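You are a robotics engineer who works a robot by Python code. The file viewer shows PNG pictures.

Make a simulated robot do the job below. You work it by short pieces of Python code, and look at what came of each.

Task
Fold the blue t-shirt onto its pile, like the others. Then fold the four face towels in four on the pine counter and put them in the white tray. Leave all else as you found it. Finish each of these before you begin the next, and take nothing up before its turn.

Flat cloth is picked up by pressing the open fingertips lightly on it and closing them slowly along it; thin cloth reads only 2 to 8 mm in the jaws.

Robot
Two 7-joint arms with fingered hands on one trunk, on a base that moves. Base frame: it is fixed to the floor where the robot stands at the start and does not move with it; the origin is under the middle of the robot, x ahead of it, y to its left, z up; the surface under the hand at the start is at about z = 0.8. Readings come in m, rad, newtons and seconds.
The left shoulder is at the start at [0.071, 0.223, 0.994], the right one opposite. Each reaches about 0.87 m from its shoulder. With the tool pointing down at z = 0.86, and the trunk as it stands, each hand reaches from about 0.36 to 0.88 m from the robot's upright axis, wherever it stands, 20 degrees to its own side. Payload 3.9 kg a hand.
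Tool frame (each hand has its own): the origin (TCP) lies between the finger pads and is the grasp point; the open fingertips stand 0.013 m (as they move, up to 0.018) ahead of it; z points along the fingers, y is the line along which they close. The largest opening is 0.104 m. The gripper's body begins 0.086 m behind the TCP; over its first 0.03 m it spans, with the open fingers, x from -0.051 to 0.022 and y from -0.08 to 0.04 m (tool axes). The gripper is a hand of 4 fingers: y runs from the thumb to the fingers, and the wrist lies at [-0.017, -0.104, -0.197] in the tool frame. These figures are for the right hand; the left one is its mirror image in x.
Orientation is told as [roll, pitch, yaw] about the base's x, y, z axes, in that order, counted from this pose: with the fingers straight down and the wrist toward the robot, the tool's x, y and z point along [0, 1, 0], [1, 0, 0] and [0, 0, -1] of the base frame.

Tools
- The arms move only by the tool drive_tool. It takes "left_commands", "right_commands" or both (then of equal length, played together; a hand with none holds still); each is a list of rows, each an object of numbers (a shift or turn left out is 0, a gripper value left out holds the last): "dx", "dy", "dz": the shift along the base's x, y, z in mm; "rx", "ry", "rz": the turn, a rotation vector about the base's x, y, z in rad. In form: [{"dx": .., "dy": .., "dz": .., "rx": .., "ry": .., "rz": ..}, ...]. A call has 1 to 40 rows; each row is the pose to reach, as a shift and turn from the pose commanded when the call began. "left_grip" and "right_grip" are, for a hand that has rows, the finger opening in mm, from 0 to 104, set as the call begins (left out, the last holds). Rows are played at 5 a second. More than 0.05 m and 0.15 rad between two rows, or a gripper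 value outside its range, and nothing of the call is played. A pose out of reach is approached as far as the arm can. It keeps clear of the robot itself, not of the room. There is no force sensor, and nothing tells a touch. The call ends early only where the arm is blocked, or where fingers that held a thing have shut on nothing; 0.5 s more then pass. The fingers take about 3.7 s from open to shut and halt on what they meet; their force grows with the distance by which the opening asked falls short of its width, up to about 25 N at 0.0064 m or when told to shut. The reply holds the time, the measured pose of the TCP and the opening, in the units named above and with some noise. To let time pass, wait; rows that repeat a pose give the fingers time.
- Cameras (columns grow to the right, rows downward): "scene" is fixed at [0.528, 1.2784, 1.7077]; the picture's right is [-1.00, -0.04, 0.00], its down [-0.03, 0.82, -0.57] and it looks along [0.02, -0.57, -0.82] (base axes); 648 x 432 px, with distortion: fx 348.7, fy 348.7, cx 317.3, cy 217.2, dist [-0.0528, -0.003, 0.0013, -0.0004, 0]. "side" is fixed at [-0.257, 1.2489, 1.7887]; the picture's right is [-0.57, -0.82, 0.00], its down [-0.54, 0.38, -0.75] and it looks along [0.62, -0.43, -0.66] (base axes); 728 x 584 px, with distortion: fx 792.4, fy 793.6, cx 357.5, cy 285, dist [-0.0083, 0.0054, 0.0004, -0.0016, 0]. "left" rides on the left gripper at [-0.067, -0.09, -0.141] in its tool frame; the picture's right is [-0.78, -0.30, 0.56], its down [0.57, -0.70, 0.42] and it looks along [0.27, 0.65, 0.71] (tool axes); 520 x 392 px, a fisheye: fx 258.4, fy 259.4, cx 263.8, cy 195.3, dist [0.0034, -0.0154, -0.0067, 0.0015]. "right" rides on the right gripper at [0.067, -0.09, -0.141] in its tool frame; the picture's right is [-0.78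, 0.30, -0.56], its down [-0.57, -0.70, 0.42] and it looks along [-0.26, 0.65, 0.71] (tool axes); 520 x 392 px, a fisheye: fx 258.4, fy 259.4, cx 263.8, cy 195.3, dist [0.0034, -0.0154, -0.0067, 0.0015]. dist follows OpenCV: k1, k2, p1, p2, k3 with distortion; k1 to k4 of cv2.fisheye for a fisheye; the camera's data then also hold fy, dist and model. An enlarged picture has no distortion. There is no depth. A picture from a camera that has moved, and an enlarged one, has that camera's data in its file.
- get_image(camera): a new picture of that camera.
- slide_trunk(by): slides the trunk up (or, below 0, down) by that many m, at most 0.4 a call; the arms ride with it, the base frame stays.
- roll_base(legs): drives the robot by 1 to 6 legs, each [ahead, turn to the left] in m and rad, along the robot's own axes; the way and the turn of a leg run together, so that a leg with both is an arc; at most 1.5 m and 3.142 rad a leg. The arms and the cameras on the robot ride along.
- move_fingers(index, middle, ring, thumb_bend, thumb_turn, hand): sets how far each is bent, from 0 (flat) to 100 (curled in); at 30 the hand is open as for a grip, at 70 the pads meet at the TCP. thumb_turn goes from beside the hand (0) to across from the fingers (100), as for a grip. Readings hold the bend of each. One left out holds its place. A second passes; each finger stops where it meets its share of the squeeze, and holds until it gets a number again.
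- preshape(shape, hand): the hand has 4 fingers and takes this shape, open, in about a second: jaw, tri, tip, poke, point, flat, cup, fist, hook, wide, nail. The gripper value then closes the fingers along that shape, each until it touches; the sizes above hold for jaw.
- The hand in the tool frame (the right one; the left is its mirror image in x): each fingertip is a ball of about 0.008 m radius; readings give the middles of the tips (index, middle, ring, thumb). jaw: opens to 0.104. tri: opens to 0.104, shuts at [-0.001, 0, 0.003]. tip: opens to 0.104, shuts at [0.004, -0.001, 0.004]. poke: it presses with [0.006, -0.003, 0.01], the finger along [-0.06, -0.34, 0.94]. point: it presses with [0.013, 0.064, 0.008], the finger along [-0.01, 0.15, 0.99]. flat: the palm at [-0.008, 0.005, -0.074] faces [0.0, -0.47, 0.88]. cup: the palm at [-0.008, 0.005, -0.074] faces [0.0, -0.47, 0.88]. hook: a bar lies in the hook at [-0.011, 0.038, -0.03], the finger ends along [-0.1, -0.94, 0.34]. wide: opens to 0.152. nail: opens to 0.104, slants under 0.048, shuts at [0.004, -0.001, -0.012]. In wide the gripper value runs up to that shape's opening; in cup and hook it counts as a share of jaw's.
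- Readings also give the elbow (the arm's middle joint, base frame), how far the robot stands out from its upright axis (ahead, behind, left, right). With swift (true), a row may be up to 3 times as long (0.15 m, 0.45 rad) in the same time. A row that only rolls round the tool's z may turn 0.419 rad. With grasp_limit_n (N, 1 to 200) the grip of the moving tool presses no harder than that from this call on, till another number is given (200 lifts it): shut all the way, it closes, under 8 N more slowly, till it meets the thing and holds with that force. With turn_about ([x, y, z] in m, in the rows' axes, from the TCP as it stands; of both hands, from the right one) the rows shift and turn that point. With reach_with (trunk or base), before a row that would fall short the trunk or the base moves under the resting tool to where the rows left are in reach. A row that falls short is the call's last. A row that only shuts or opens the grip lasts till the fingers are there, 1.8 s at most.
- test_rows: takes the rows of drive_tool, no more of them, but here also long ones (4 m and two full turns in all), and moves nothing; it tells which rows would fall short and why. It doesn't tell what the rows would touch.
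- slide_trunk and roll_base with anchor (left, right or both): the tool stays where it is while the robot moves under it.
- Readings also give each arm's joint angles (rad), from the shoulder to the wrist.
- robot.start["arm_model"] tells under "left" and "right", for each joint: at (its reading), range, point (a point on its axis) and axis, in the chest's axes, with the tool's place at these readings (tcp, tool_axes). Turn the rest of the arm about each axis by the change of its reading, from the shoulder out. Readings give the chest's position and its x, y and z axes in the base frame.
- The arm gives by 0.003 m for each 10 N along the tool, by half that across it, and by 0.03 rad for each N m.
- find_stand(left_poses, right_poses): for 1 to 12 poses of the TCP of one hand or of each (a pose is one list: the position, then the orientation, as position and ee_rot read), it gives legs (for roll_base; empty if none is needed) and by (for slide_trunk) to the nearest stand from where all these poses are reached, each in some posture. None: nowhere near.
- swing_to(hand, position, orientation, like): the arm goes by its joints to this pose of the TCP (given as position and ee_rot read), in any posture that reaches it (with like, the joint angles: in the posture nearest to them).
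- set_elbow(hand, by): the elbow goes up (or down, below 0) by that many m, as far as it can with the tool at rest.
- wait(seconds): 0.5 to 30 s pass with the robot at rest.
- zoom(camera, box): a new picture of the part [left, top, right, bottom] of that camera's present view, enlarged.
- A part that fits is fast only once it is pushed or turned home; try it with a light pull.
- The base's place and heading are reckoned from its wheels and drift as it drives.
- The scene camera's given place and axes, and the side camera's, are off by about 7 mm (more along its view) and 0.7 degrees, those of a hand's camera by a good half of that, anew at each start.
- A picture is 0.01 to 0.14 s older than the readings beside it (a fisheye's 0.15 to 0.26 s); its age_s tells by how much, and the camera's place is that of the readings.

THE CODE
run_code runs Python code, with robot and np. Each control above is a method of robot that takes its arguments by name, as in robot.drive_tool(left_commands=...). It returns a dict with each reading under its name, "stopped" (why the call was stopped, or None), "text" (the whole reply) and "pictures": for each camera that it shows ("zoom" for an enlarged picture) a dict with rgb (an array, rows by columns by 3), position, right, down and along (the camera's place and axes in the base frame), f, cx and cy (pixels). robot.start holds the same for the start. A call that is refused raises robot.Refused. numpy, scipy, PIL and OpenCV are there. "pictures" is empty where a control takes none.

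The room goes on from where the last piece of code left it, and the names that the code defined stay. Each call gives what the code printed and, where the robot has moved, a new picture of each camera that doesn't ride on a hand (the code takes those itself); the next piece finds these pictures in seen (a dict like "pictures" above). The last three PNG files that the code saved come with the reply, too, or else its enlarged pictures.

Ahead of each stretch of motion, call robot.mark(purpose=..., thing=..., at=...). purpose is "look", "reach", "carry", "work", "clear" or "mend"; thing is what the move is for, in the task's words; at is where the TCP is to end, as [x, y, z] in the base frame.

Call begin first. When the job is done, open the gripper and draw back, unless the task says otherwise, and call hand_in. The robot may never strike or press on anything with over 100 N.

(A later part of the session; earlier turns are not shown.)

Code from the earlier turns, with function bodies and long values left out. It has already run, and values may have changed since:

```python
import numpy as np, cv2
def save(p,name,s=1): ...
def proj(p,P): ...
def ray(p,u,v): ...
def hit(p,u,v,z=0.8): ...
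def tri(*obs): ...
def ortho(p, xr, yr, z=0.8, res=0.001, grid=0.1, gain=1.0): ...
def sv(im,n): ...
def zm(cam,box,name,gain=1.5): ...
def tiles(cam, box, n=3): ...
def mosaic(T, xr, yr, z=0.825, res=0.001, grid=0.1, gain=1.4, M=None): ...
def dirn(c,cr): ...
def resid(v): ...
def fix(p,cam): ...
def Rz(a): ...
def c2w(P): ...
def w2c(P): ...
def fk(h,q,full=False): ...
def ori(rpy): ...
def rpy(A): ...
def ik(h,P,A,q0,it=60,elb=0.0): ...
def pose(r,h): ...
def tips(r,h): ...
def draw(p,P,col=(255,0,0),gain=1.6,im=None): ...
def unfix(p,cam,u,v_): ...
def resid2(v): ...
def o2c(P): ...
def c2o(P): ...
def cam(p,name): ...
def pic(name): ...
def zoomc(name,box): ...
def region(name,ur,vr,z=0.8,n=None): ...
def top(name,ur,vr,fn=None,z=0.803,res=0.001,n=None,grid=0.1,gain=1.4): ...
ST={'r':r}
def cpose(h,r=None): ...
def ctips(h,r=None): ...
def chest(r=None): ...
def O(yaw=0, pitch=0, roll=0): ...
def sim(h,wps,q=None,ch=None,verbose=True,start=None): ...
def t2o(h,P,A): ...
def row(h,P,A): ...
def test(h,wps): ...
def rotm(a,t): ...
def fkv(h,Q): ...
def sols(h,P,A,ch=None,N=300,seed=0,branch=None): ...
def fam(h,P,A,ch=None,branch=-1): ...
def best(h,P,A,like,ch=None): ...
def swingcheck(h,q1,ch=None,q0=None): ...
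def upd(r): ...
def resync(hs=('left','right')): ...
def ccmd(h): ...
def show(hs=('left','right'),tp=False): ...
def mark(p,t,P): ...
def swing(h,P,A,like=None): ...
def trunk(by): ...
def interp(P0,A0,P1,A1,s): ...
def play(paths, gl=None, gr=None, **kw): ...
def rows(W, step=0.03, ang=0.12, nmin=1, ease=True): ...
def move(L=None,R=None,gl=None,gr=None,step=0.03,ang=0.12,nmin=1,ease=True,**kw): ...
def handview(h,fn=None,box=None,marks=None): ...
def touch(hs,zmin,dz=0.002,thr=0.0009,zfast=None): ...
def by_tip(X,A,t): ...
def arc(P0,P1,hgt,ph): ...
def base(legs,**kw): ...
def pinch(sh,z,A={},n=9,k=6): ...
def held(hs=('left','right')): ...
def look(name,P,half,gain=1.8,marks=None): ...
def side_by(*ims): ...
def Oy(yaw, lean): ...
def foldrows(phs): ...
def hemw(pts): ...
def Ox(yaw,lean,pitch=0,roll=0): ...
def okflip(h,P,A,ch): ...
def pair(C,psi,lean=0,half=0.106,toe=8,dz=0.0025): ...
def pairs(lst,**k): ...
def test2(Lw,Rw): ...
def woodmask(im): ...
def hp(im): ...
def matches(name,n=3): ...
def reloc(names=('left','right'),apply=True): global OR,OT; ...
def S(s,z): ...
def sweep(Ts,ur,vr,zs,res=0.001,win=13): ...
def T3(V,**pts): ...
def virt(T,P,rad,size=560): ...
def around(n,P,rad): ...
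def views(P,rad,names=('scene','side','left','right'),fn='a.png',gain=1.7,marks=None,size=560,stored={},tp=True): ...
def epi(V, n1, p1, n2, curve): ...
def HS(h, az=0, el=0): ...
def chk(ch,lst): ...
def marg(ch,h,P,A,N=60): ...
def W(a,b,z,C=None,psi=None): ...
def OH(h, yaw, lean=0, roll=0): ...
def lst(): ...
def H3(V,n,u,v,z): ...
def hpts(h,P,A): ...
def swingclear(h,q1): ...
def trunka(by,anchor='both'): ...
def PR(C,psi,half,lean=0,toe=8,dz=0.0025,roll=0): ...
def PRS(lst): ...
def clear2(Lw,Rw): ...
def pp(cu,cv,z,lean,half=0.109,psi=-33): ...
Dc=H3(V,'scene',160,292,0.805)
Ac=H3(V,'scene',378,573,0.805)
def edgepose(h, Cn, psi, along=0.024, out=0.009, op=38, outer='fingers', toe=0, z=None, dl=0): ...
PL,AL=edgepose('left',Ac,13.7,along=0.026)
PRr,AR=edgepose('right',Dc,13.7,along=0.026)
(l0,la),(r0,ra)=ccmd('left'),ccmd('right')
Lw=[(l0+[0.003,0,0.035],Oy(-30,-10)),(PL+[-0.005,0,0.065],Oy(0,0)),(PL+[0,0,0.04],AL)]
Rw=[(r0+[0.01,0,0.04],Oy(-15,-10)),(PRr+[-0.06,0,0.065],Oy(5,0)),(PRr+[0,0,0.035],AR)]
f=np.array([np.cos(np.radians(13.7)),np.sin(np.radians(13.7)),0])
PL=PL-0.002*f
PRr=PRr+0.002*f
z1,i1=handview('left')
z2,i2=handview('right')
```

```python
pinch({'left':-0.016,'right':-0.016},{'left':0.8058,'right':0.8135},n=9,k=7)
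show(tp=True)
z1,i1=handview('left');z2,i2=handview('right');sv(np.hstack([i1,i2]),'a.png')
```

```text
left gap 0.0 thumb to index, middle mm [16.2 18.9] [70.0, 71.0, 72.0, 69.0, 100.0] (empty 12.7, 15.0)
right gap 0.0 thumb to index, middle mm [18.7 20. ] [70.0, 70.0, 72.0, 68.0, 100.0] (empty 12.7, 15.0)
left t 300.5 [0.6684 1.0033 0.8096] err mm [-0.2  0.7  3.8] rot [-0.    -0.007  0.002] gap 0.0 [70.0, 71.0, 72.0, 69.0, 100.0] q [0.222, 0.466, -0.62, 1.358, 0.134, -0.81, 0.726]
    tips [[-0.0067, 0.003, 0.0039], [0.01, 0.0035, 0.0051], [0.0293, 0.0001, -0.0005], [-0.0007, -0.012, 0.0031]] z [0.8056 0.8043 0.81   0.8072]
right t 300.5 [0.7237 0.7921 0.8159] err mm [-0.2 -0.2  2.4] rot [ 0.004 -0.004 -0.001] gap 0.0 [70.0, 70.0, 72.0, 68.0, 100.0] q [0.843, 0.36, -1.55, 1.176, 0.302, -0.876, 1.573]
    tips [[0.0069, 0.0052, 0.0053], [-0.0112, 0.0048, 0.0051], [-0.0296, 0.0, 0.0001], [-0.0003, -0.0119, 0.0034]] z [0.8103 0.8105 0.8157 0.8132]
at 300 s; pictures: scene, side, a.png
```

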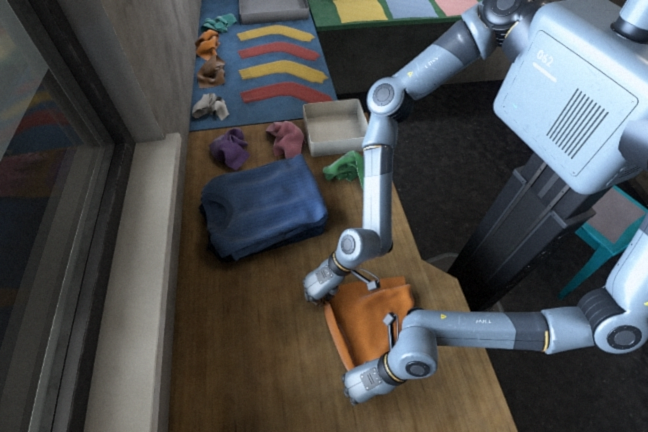

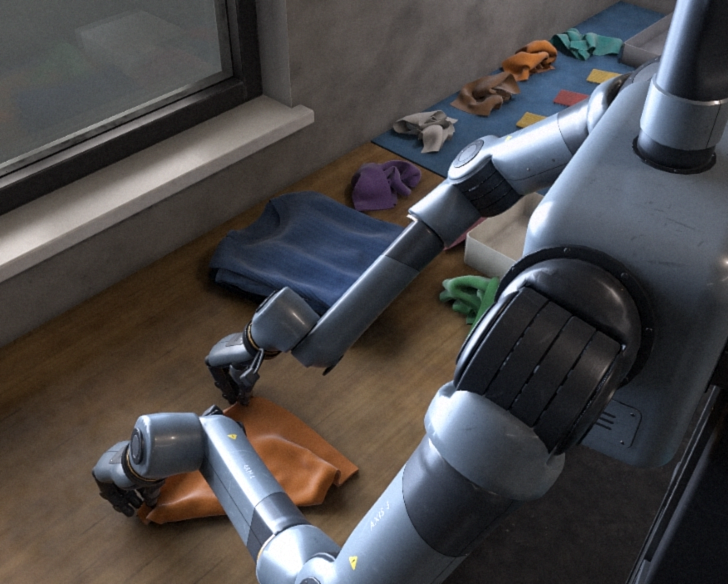

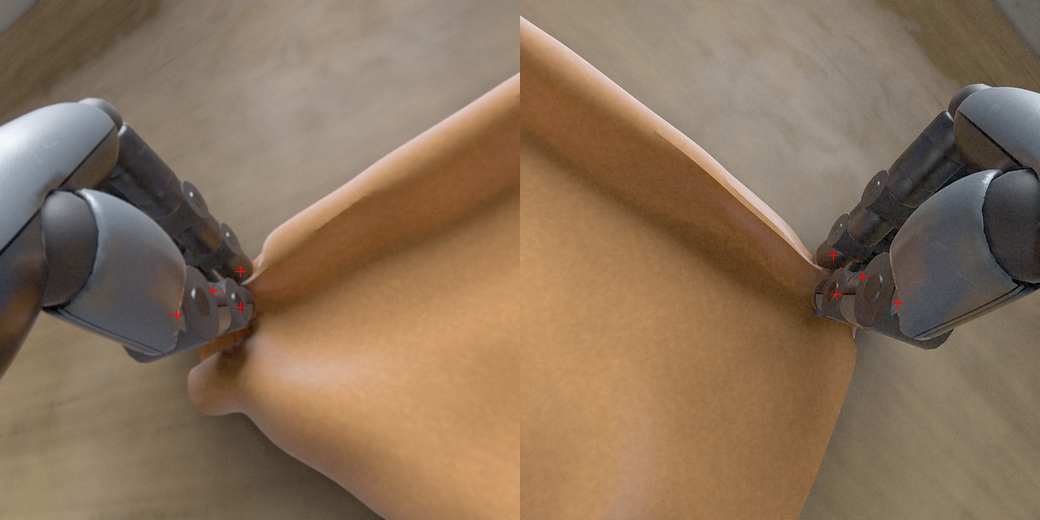

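```python
Lw,Rw=PRS([((0.69,0.895,0.87),14,0.1095,2,2),((0.665,0.875,0.98),13,0.110,0,4),((0.64,0.86,1.085),12,0.1105,0,6)])
clear2(Lw,Rw)
if test2(Lw,Rw):
    mark('work','orange face towel',Rw[-1][0]);move(Lw,Rw,step=0.03)
held();show()
V=views((0.64,0.86,0.95),0.22,fn='a.png',size=640,gain=1.3)
```

```text
hand clearance [np.float64(0.091), np.float64(0.099), np.float64(0.107)]
every row is in reach
left gap 0.0 thumb to index, middle mm [14.7 16.3] [70.0, 71.0, 72.0, 69.0, 100.0] (empty 12.7, 15.0)
right gap 0.0 thumb to index, middle mm [19.8 20. ] [69.0, 70.0, 72.0, 68.0, 100.0] (empty 12.7, 15.0)
left t 303.2 [0.6167 0.969  1.0842] err mm [-0.3  0.9  1.7] rot [ 0.001 -0.01   0.005] gap 0.0 [70.0, 71.0, 72.0, 69.0, 100.0] q [0.168, 0.742, -0.391, 2.265, 0.41, -1.445, 0.66]
right t 303.2 [0.6632 0.7521 1.0871] err mm [ 0.2  0.2 -0.4] rot [ 0.001 -0.003 -0.   ] gap 0.0 [69.0, 70.0, 72.0, 68.0, 100.0] q [1.049, 0.897, -1.326, 2.196, 0.55, -1.391, 1.513]
at 308 s; pictures: scene, side, a.png
```

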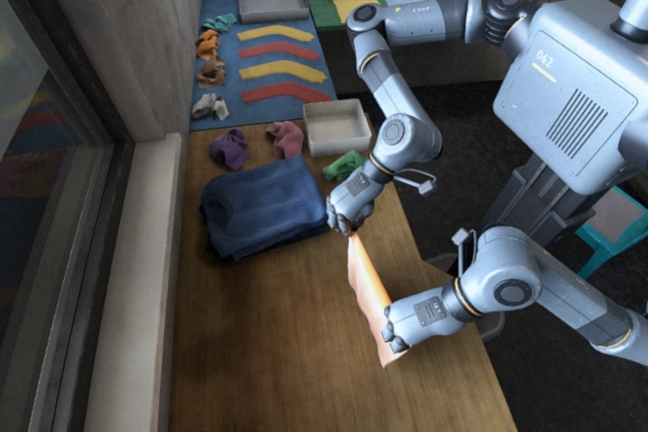

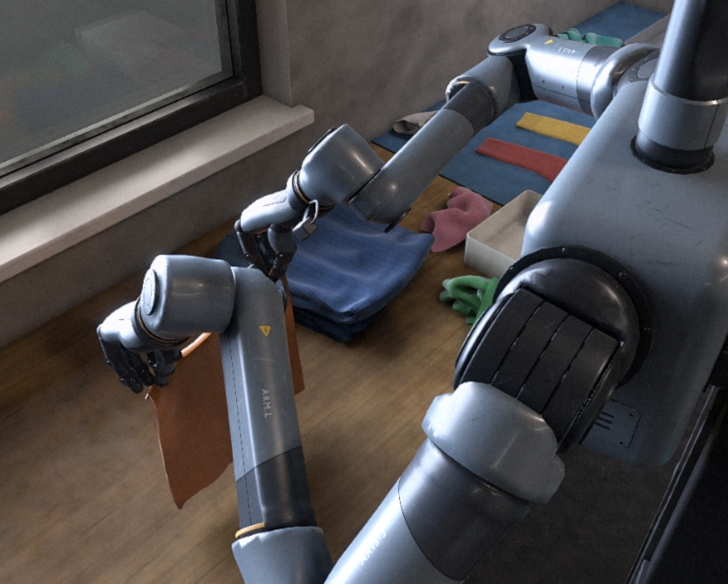

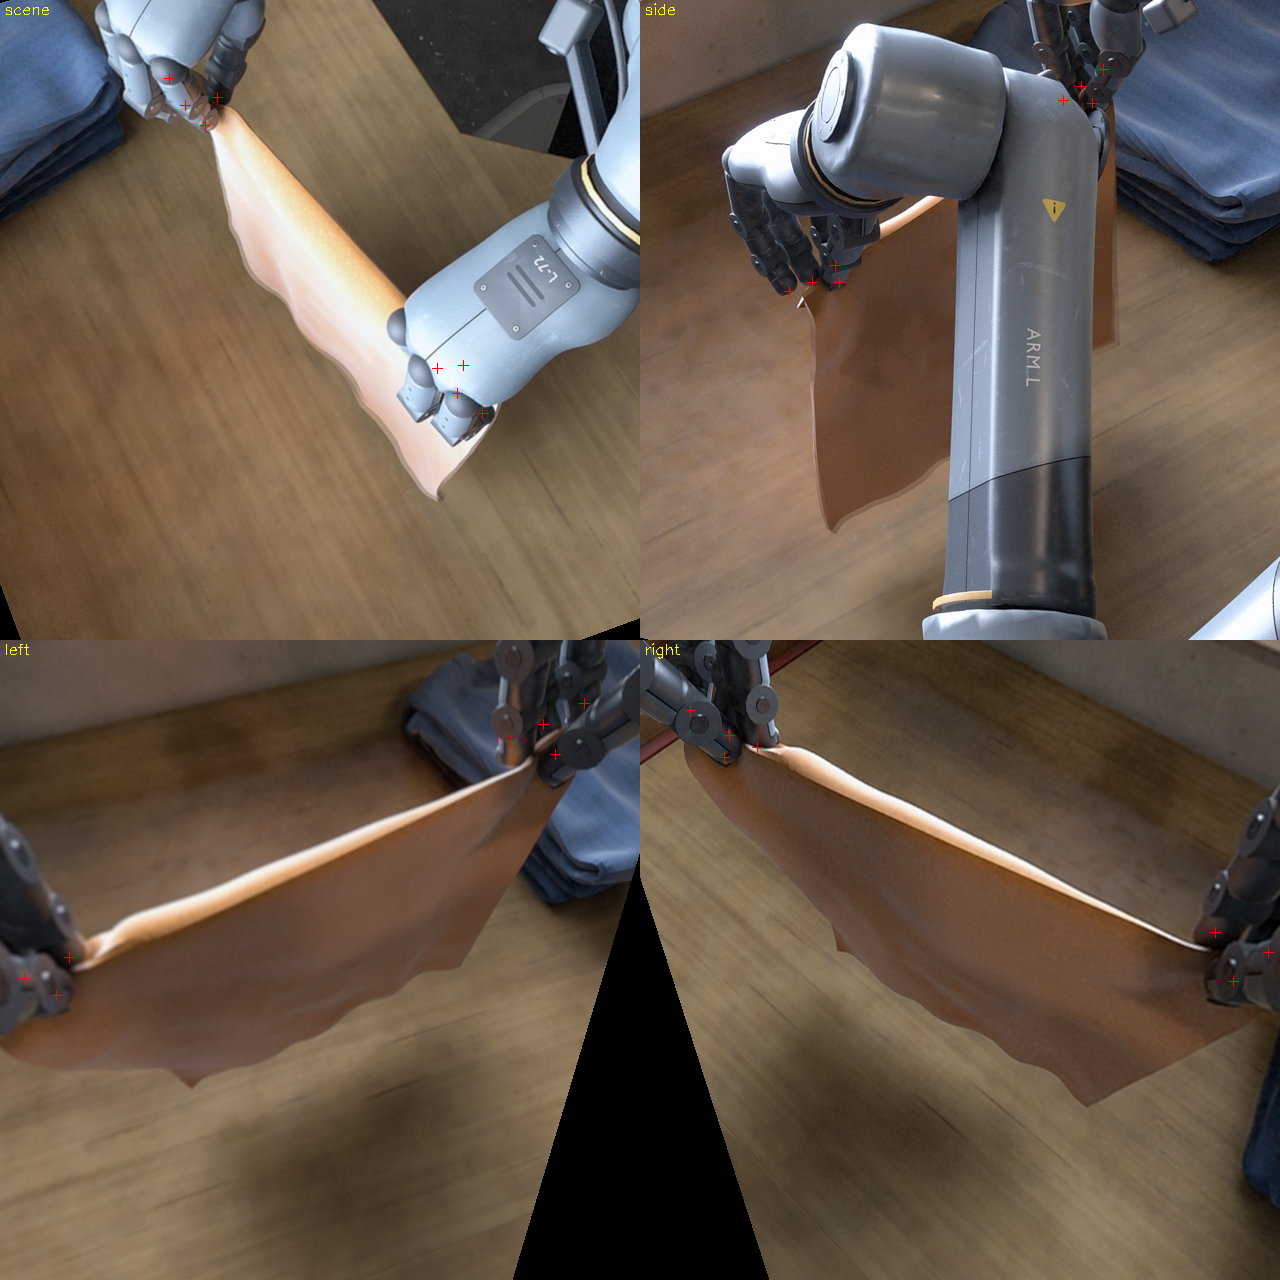

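```python
BL=T3(V,scene=(438,498),side=(834,531),left=(192,1087),right=(838,950))
BR=T3(V,side=(1117,344),left=(461,966),right=(1087,1106))
print(np.linalg.norm(BL-BR),cpose('left')[0]-BL,cpose('right')[0]-BR)
```

```text
[0.6063 0.9878 0.8376] res mm [2.2 1.2 3.7 0.8]
[0.6375 0.7191 0.8381] res mm [1.8 2.4 3.5]
0.2704094117923723 [ 0.0104 -0.0187  0.2466] [0.0256 0.033  0.249 ]
at 308 s; pictures: none, as the robot has not moved
```

```python
def SP(C0,psi,s,h,lean,half=0.1105,toe=6,lat=0):
    f=np.array([np.cos(np.radians(psi)),np.sin(np.radians(psi))]);l=np.array([-f[1],f[0]])
    c=np.array(C0[:2])+s*f+lat*l;return ((c[0],c[1],0.801+h),psi,half,lean,toe)
C0=(0.64,0.86)
lst_=[SP(C0,12,*x) for x in [(0.0,0.256,0),(0.025,0.232,3),(0.09,0.168,6),(0.152,0.106,5),(0.118,0.106,-5),(0.08,0.082,-15),(0.058,0.058,-20)]]
Lw,Rw=PRS(lst_)
if test2(Lw,Rw):
    mark('work','orange face towel',PR(*SP(C0,12,0.035,0.025,-25))[1][0]);move(Lw,Rw,step=0.02)
held();show()
V=views((0.69,0.87,0.82),0.2,fn='a.png',size=640,gain=1.3)
```

```text
every row is in reach
left gap 0.0 thumb to index, middle mm [14.7 14.8] [70.0, 71.0, 72.0, 69.0, 100.0] (empty 12.7, 15.0)
right gap 0.0 thumb to index, middle mm [18.7 19.6] [68.0, 70.0, 72.0, 69.0, 100.0] (empty 12.7, 15.0)
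left t 312.6 [0.6739 0.9811 0.8579] err mm [0.1 1.  1.4] rot [-0.003 -0.005  0.001] gap 0.0 [70.0, 71.0, 72.0, 69.0, 100.0] q [-0.03, 0.374, -0.473, 1.499, -0.332, -0.41, 0.787]
right t 312.6 [0.7195 0.7637 0.8613] err mm [-0.2 -0.3 -0.2] rot [-0.001 -0.    -0.003] gap 0.0 [68.0, 70.0, 72.0, 69.0, 100.0] q [0.665, 0.56, -1.513, 1.415, -0.415, -0.929, 1.892]
at 313 s; pictures: scene, side, a.png
```

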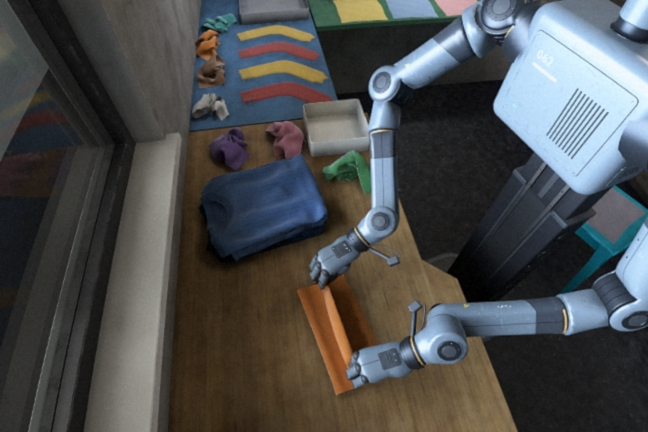

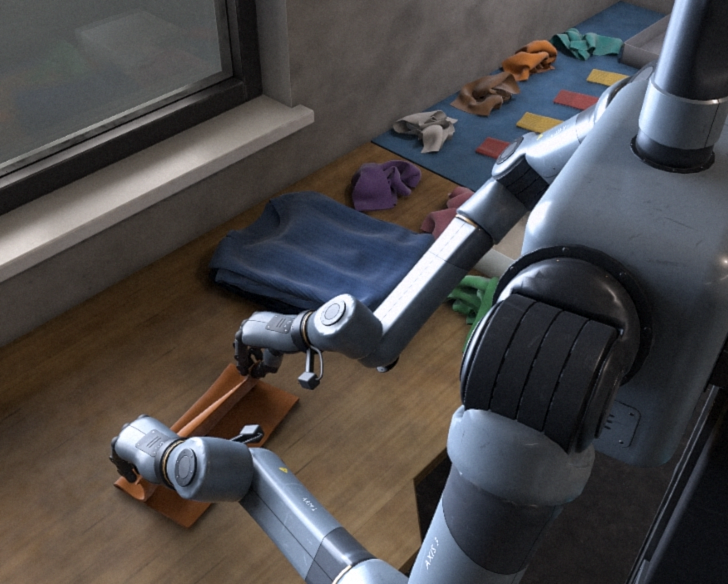

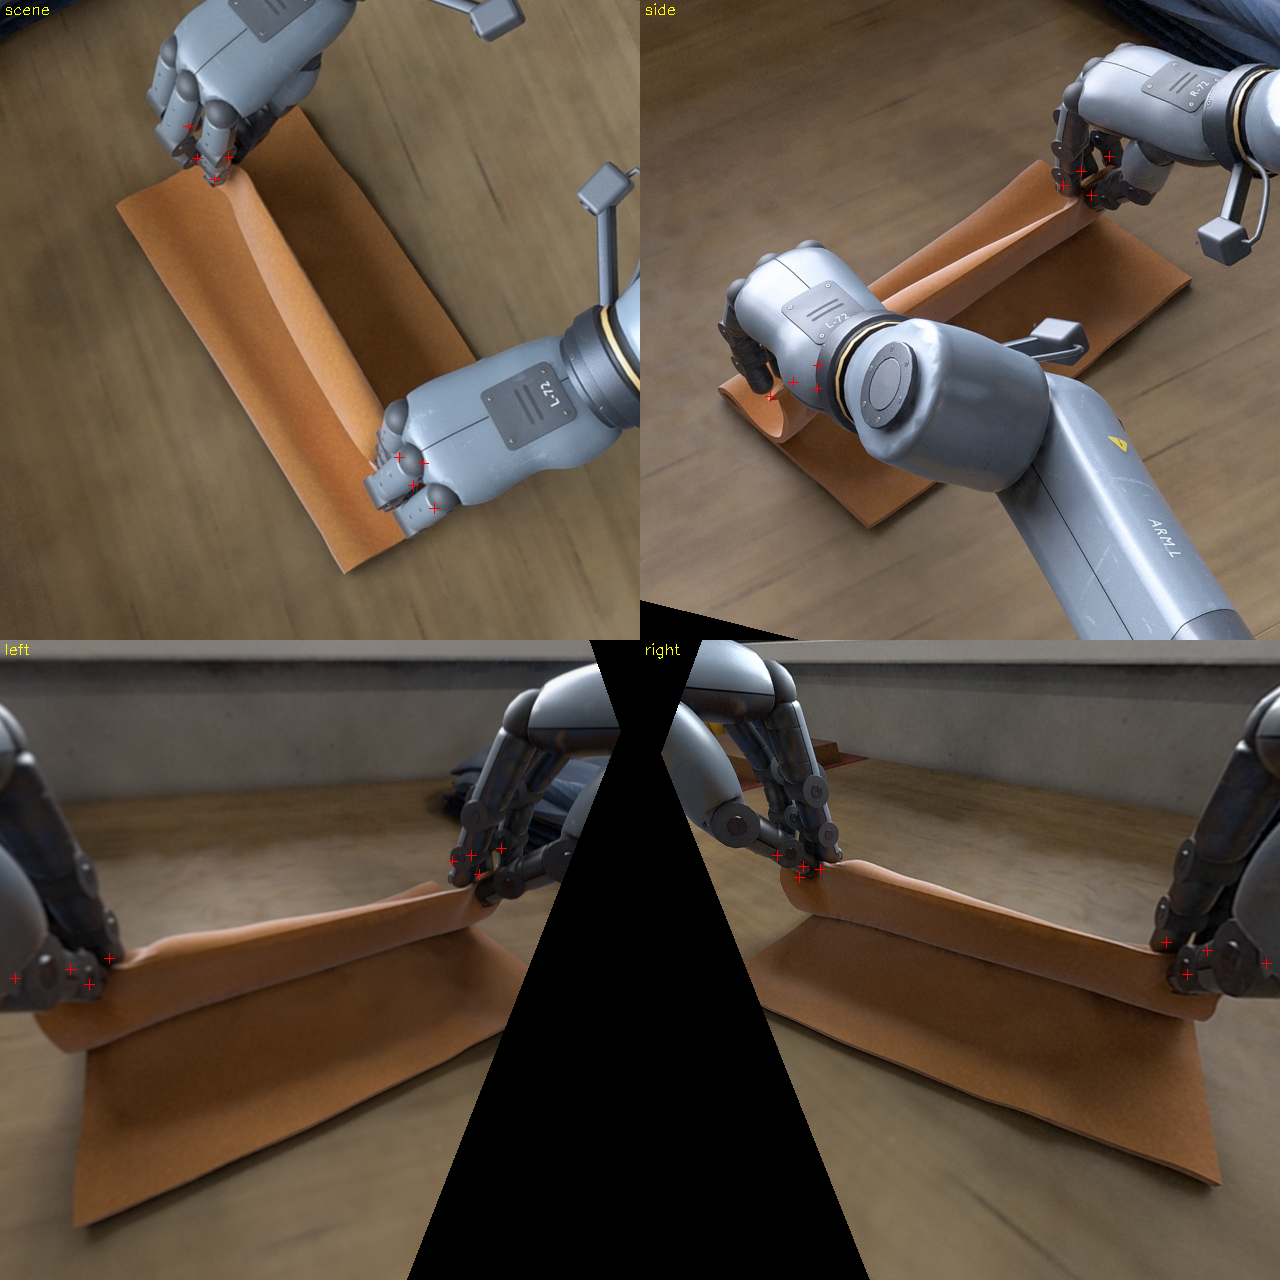

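```python
BL=T3(V,side=(870,524),left=(75,1225));BR=T3(V,scene=(298,107),side=(1190,277),right=(1220,1182))
KL=T3(V,scene=(345,572),side=(720,392));KR=T3(V,scene=(118,207),side=(1040,161))
def sl(P,C0,psi):
    f=np.array([np.cos(np.radians(psi)),np.sin(np.radians(psi))]);l=np.array([-f[1],f[0]]);d=np.array(P[:2])-C0[:2];return np.round([d@f,d@l,P[2]-0.801],4)
for n,P in dict(BL=BL,BR=BR,KL=KL,KR=KR,L=cpose('left')[0],R=cpose('right')[0]).items():print(n,sl(P,C0,12))
V2=views((0.68,1.0,0.83),0.07,names=('side',),fn='a.png',size=700,gain=1.6)
```

```text
[0.5882 0.9885 0.8094] res mm [4. 4.]
[0.6524 0.7222 0.8105] res mm [1.2 1.7 1.1]
[0.7282 1.0201 0.8038] res mm [0.3 0.3]
[0.7858 0.7508 0.8128] res mm [0.9 0.9]
BL [-0.0239  0.1365  0.0084]
BR [-0.0165 -0.1374  0.0095]
KL [0.1196 0.1383 0.0028]
KR [ 0.1199 -0.1371  0.0118]
L [0.0583 0.1114 0.0569]
R [ 0.0577 -0.1108  0.0603]
at 313 s; pictures: a.png
```

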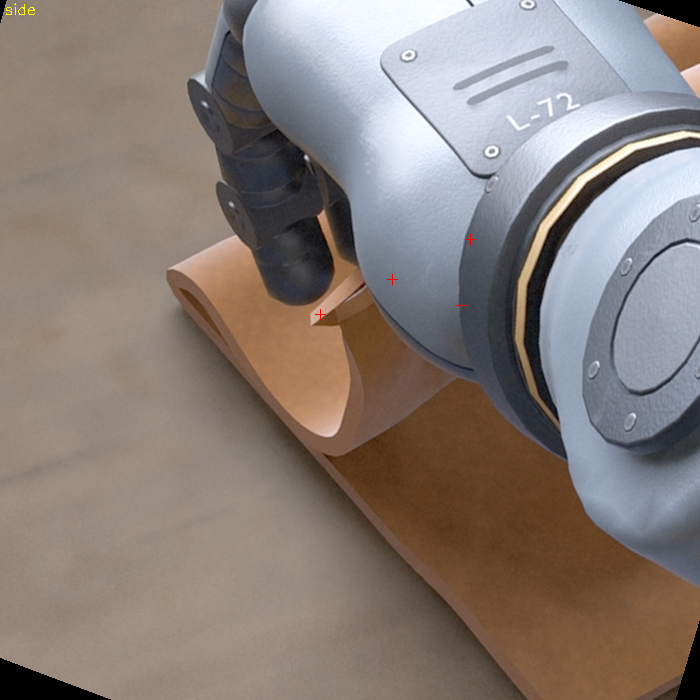

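```python
Lw,Rw=PRS([SP(C0,12.3,0.036,0.04,-23),SP(C0,12.8,0.019,0.026,-25)])
move(Lw,Rw,step=0.012)
held();V=views((0.68,0.87,0.82),0.2,fn='a.png',size=560,gain=1.3)
mark('clear','orange face towel',PR(*SP(C0,12,-0.045,0.07,-15))[1][0])
o=[SP(C0,12.8,0.019,0.027,-25),SP(C0,12.8,0.016,0.028,-25),SP(C0,12.8,0.008,0.028,-25),SP(C0,12.8,-0.006,0.028,-25),SP(C0,12.8,-0.022,0.03,-24),SP(C0,12.8,-0.038,0.04,-22),SP(C0,12.8,-0.045,0.06,-18)]
Lw,Rw=PRS(o);play({'left':Lw,'right':Rw},gl=30,gr=30)
show()
V=views((0.68,0.87,0.82),0.2,fn='b.png',size=640,gain=1.3)
```

```text
left gap 0.0 thumb to index, middle mm [14.7 14.8] [70.0, 71.0, 72.0, 69.0, 100.0] (empty 12.7, 15.0)
right gap 0.0 thumb to index, middle mm [18.7 19.6] [68.0, 70.0, 72.0, 69.0, 100.0] (empty 12.7, 15.0)
left t 316.2 [0.5721 0.9587 0.8599] err mm [0.5 0.9 1.4] rot [-0.004 -0.004  0.001] gap 0.031 [58.0, 58.0, 59.0, 58.0, 100.0] q [-0.342, 0.408, -0.473, 1.784, -0.454, -0.445, 0.813]
right t 316.2 [0.6211 0.7418 0.8626] err mm [ 0.5 -0.5 -0.9] rot [ 0.001 -0.004 -0.   ] gap 0.0298 [58.0, 58.0, 58.0, 59.0, 100.0] q [0.541, 0.665, -1.574, 1.698, -0.508, -1.105, 1.885]
at 316 s; pictures: scene, side, a.png, b.png
```

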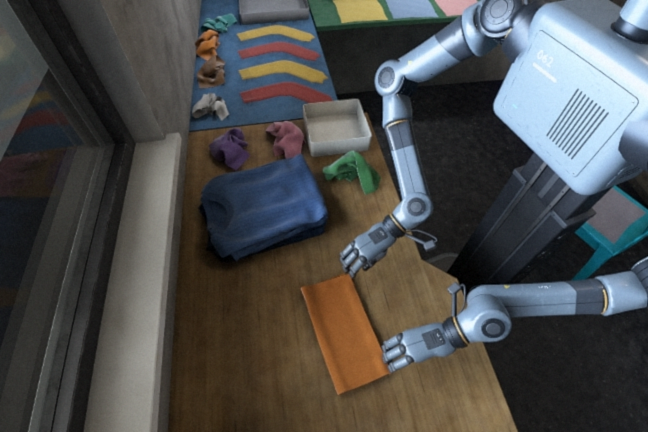

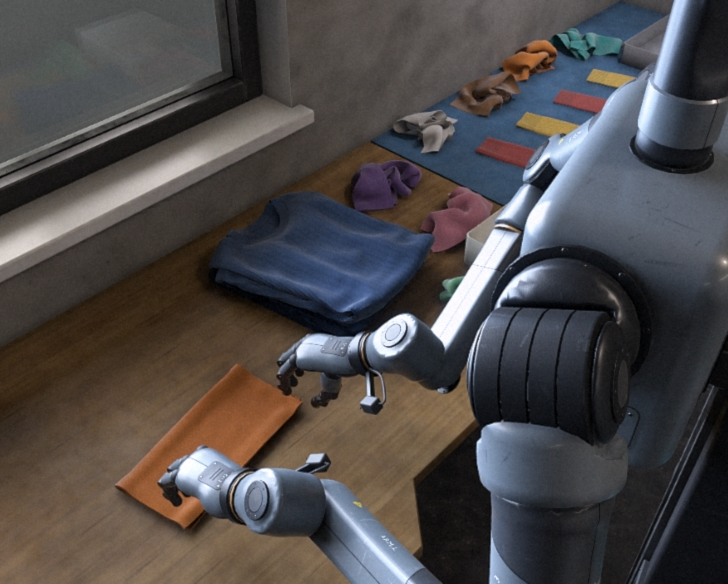

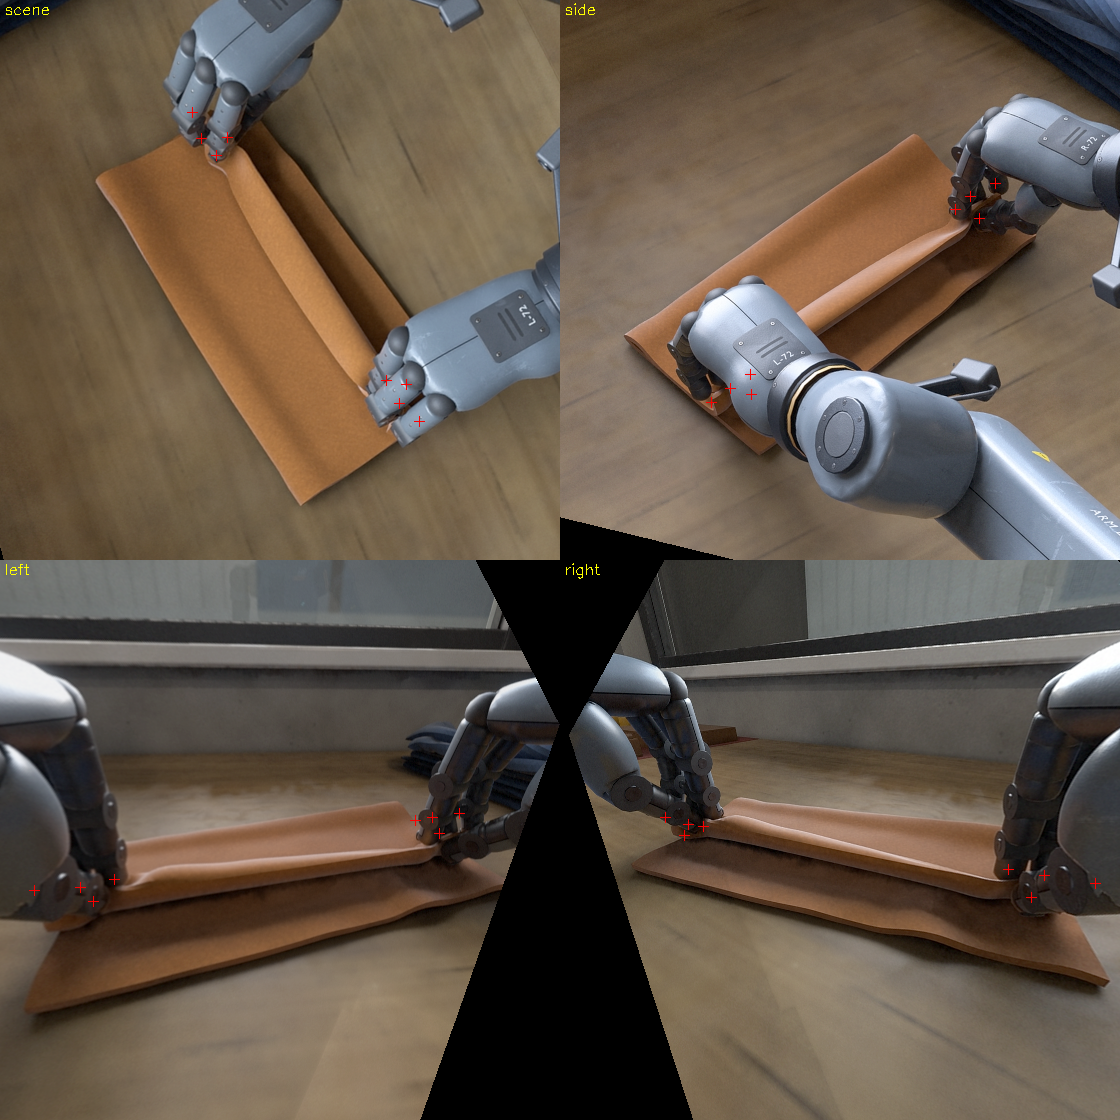

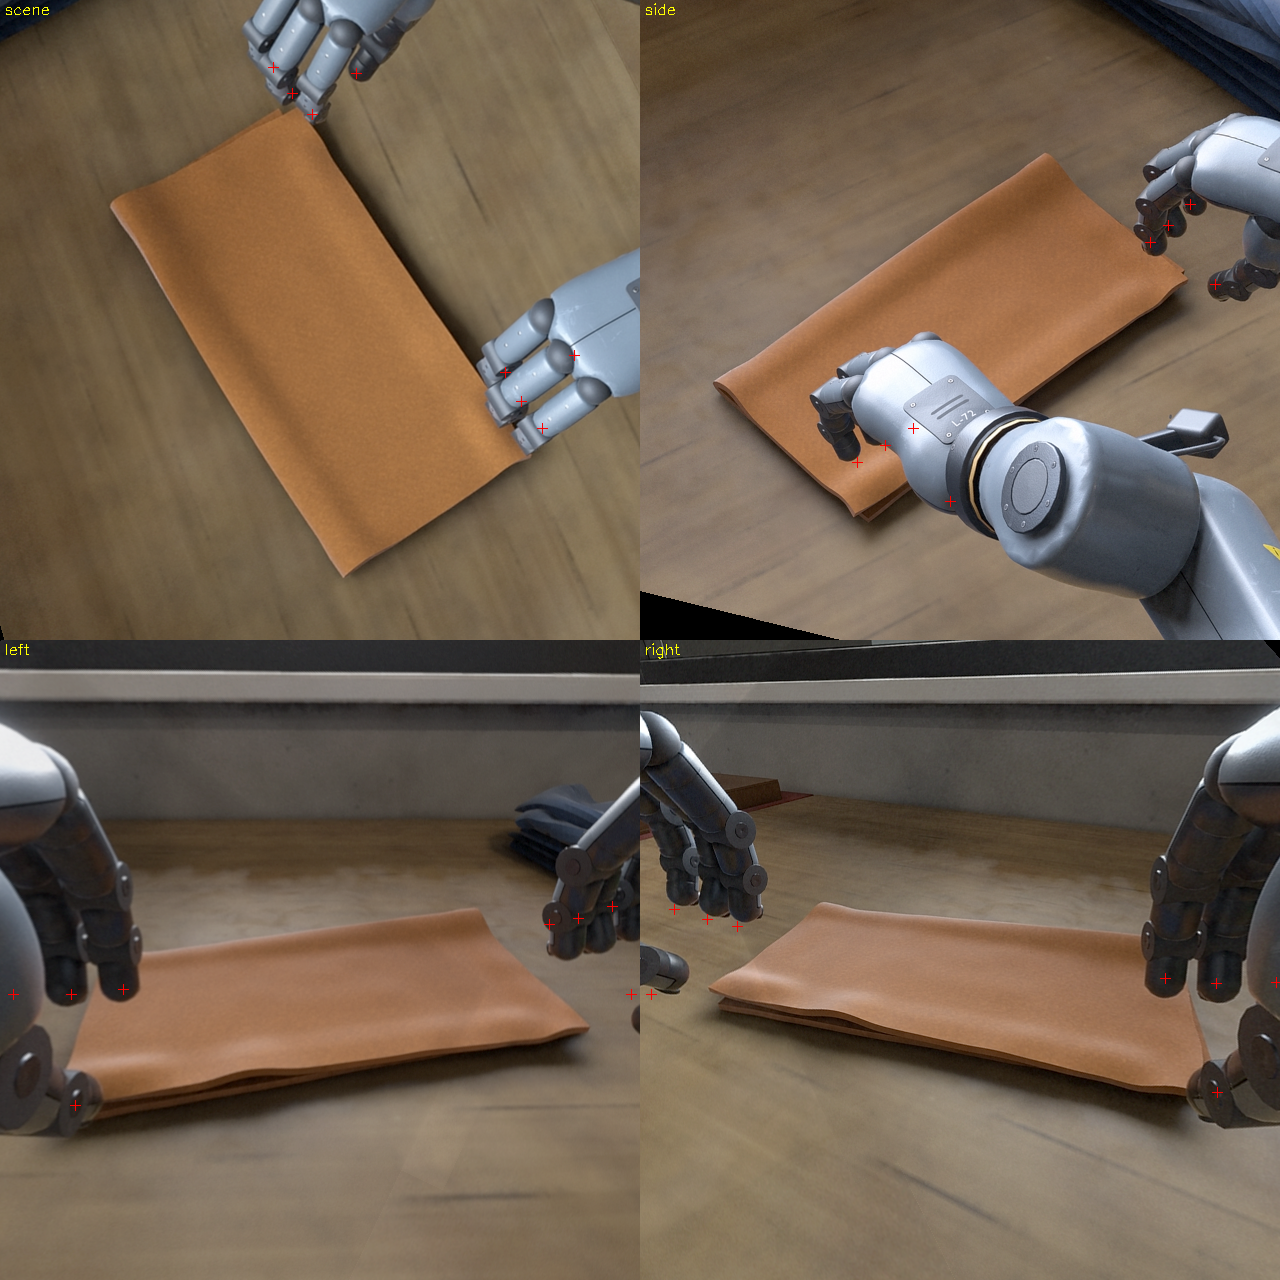

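```python
KL=H3(V,'scene',345,575,0.807);KR=H3(V,'scene',110,205,0.812);NL=H3(V,'scene',527,457,0.81);NR=H3(V,'scene',298,108,0.81)
for n,P in dict(KL=KL,KR=KR,NL=NL,NR=NR).items():print(n,np.round(P,4),sl(P,C0,12))
ML=(KL+NL)/2;MR=(KR+NR)/2;d=(MR-ML)[:2];Ls=np.linalg.norm(d);ph=np.degrees(np.arctan2(d[1],d[0]));print(ML,MR,Ls,ph)
g=np.r_[d/Ls,0]
PL=ML+g*(0.032-0.010);PL[2]=0.8095;AL=Oy(ph,-6)
Lw=[((0.60,0.975,0.885),Oy(-20,-12)),(PL+[0,0,0.07],Oy(ph+15,-6)),(PL+[0,0,0.035],AL)]
Rw=[((0.625,0.70,0.90),Oy(22,-12)),((0.64,0.61,0.96),Oy(40,-4)),((0.65,0.56,0.98),Oy(55,0))]
mark('reach','orange face towel',PL)
if test2(Lw,Rw):move(Lw,Rw,gl=48,gr=50,step=0.035,ang=0.14)
show(tp=True)
V=views(ML,0.09,names=('scene','left','right'),fn='a.png',size=600,gain=1.5,marks=ctips('left')-[0,0,0.038])
```

```text
KL [0.7243 1.0211 0.807 ] [0.1159 0.1401 0.006 ]
KR [0.7762 0.7449 0.812 ] [ 0.1092 -0.1409  0.011 ]
NL [0.5936 0.9962 0.81  ] [-0.0171  0.1429  0.009 ]
NR [0.6377 0.7251 0.81  ] [-0.0303 -0.1315  0.009 ]
[0.6589 1.0087 0.8085] [0.7069 0.735  0.811 ] 0.27783843196072056 -80.04821675714355
every row is in reach
left t 319.3 [0.6629 0.9876 0.8457] err mm [0.2 0.6 1.2] rot [-0.008  0.004  0.004] gap 0.0473 [51.0, 52.0, 52.0, 52.0, 100.0] q [1.126, 0.661, -2.297, 0.756, 0.295, 0.979, 0.782]
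    tips [[-0.0102, 0.0321, 0.0042], [0.0115, 0.0319, 0.004], [0.0316, 0.0323, -0.0007], [0.0003, -0.0327, 0.003]] z [0.8452 0.8452 0.8498 0.8391]
right t 319.3 [0.65   0.5589 0.9798] err mm [-0.  -1.1 -0.2] rot [ 0.006  0.001 -0.   ] gap 0.0483 [51.0, 51.0, 51.0, 51.0, 100.0] q [1.087, 1.529, -1.857, 2.187, 0.398, -0.267, 0.951]
    tips [[0.0096, 0.0318, 0.0039], [-0.0101, 0.033, 0.0037], [-0.0318, 0.0317, 0.0012], [-0.0004, -0.0334, 0.0032]] z [0.9761 0.9762 0.9786 0.9765]
at 319 s; pictures: scene, side, a.png
```

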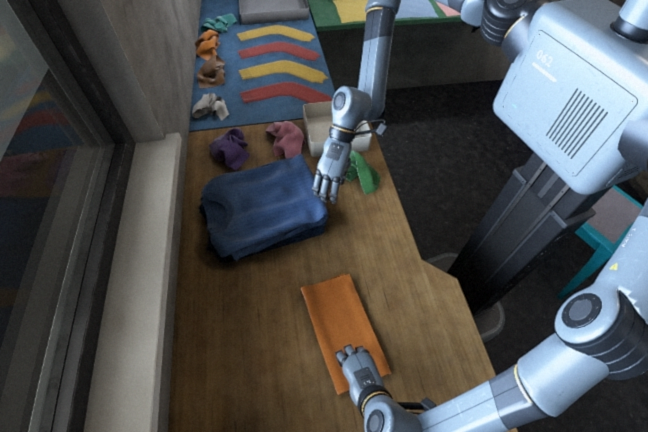

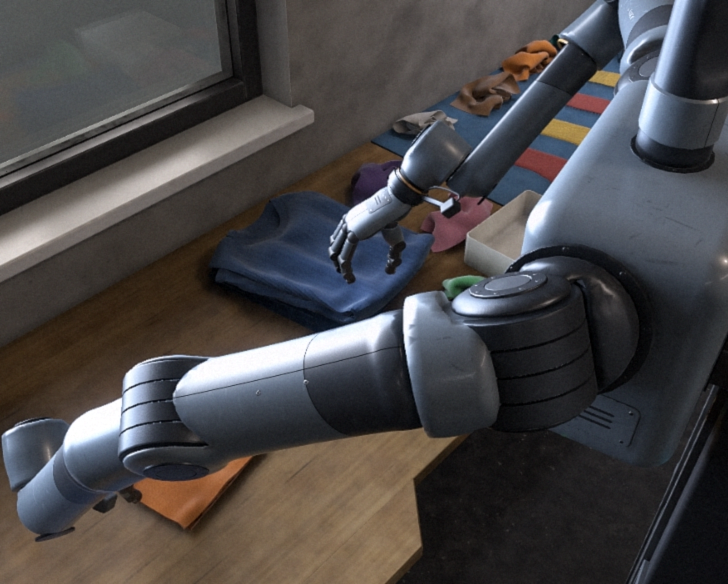

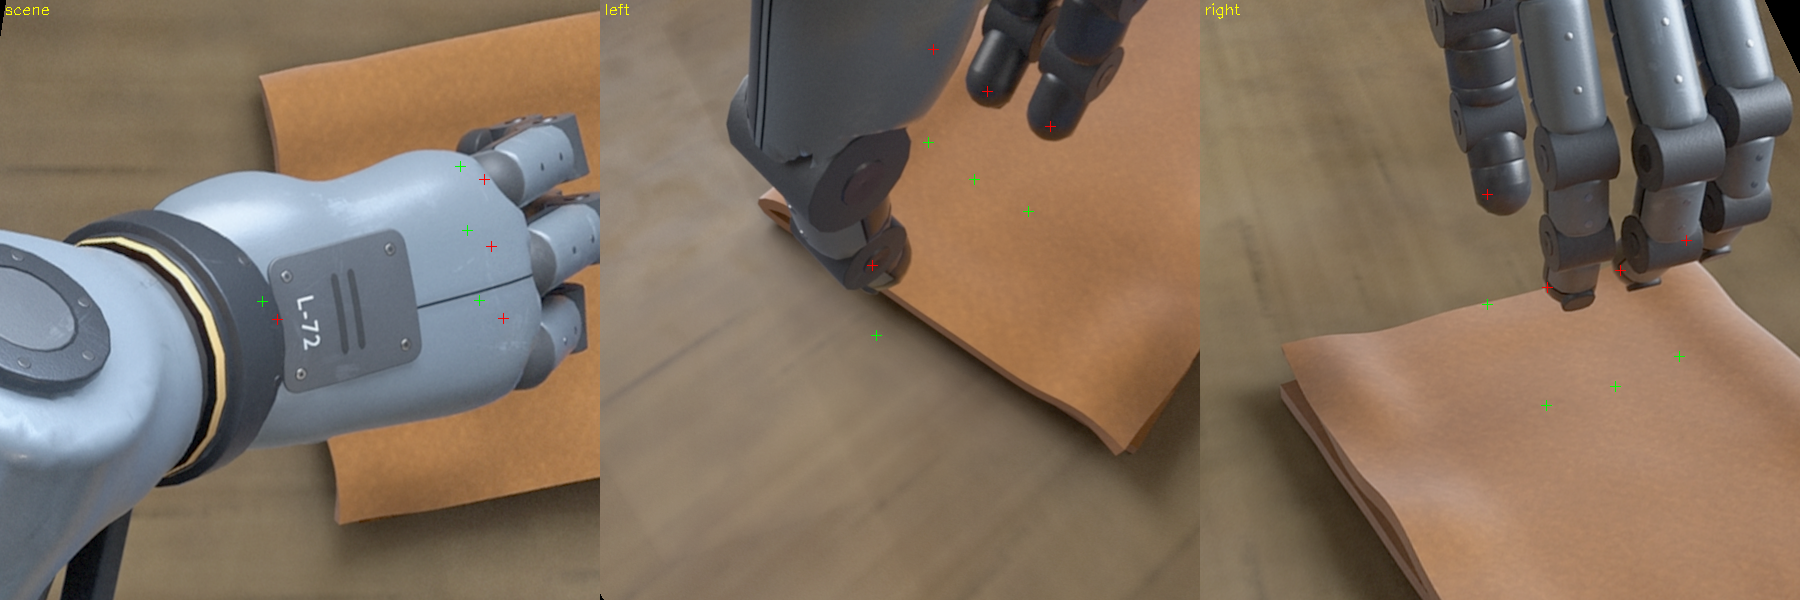

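```python
move(L=[(PL-[0,0,0.001],AL)],step=0.012)
show(['left'],True)
z1,i1=handview('left','a.png')
```

```text
left t 320.7 [0.6635 0.9877 0.8129] err mm [0.8 0.8 4.4] rot [-0.004  0.002  0.01 ] gap 0.0481 [51.0, 52.0, 52.0, 50.0, 100.0] q [0.935, 0.473, -2.218, 0.328, 0.237, 1.134, 0.829]
    tips [[-0.0102, 0.0321, 0.0042], [0.0115, 0.0319, 0.004], [0.0316, 0.0323, -0.0007], [-0.0011, -0.0333, 0.0031]] z [0.8122 0.8123 0.817  0.8062]
at 321 s; pictures: scene, side, a.png
```

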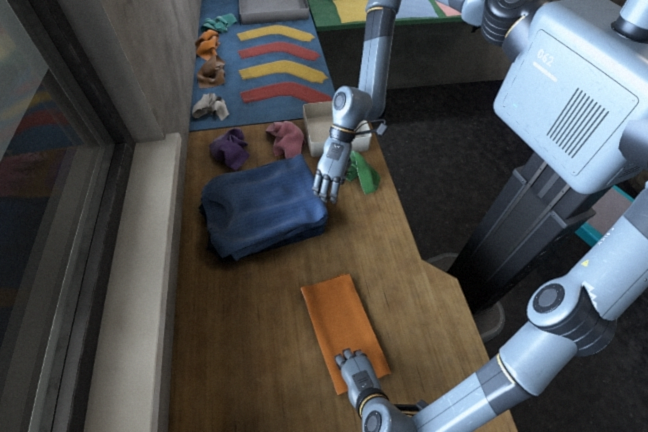

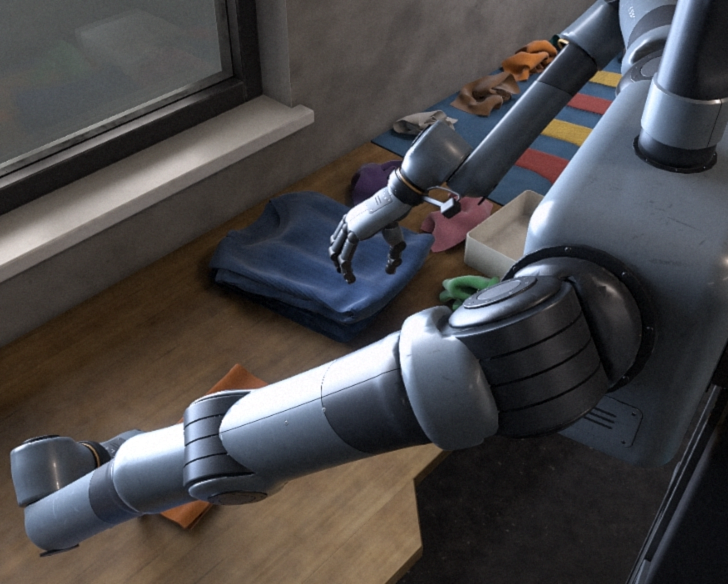

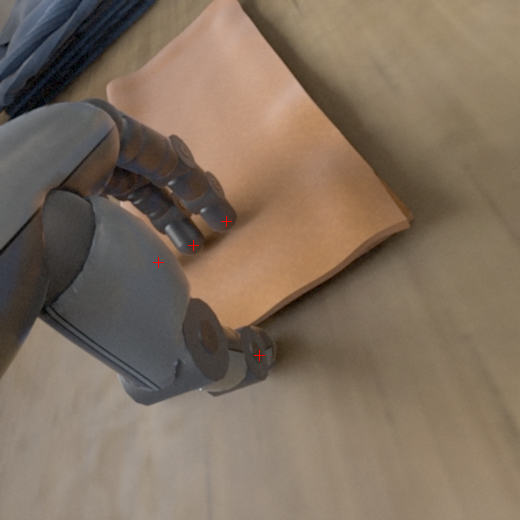

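```python
def sweep(h,inner,yaw,lean0,lean1,op,zt,n=None,fin=0.008):
    # close with the inner jaw resting in place (told tip centre height zt)
    t=ctips(h);X=(t[:2].mean(0) if inner=='fingers' else t[3]).copy();X[2]=zt
    tt=np.array(ST['r'][h+'_fingertips']);t0=(tt[:2].mean(0) if inner=='fingers' else tt[3]).copy();sg=np.sign(t0[1])
    k=int(np.ceil(op/104*3.7/0.2));n=n or k+2;out=[]
    for i in range(n):
        s=min(1,(i+1)/k);tp=t0.copy();tp[1]=t0[1]+(sg*fin-t0[1])*s
        out.append(by_tip(X,Oy(yaw,lean0+(lean1-lean0)*s),tp))
    return out
play({'left':sweep('left','fingers',ph,-6,-11,48,0.8085)},gl=0);held(['left']);show(['left'],True)
V=views(ML+0.03*g,0.09,names=('scene','left','right'),fn='a.png',size=600,gain=1.5)
```

```text
left gap 0.0 thumb to index, middle mm [21.1 23.3] [69.0, 70.0, 72.0, 66.0, 100.0] (empty 12.7, 15.0)
left t 323.4 [0.6688 0.9647 0.8154] err mm [0.8 0.1 4.4] rot [-0.003 -0.001  0.004] gap 0.0 [69.0, 70.0, 72.0, 66.0, 100.0] q [0.956, 0.396, -2.567, 0.304, 0.674, 1.203, 0.75]
    tips [[-0.0073, 0.0024, 0.0038], [0.0113, 0.0047, 0.0033], [0.0288, 0.0015, 0.0011], [0.0018, -0.0166, 0.0032]] z [0.8121 0.8131 0.8146 0.809 ]
at 323 s; pictures: scene, side, a.png
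```

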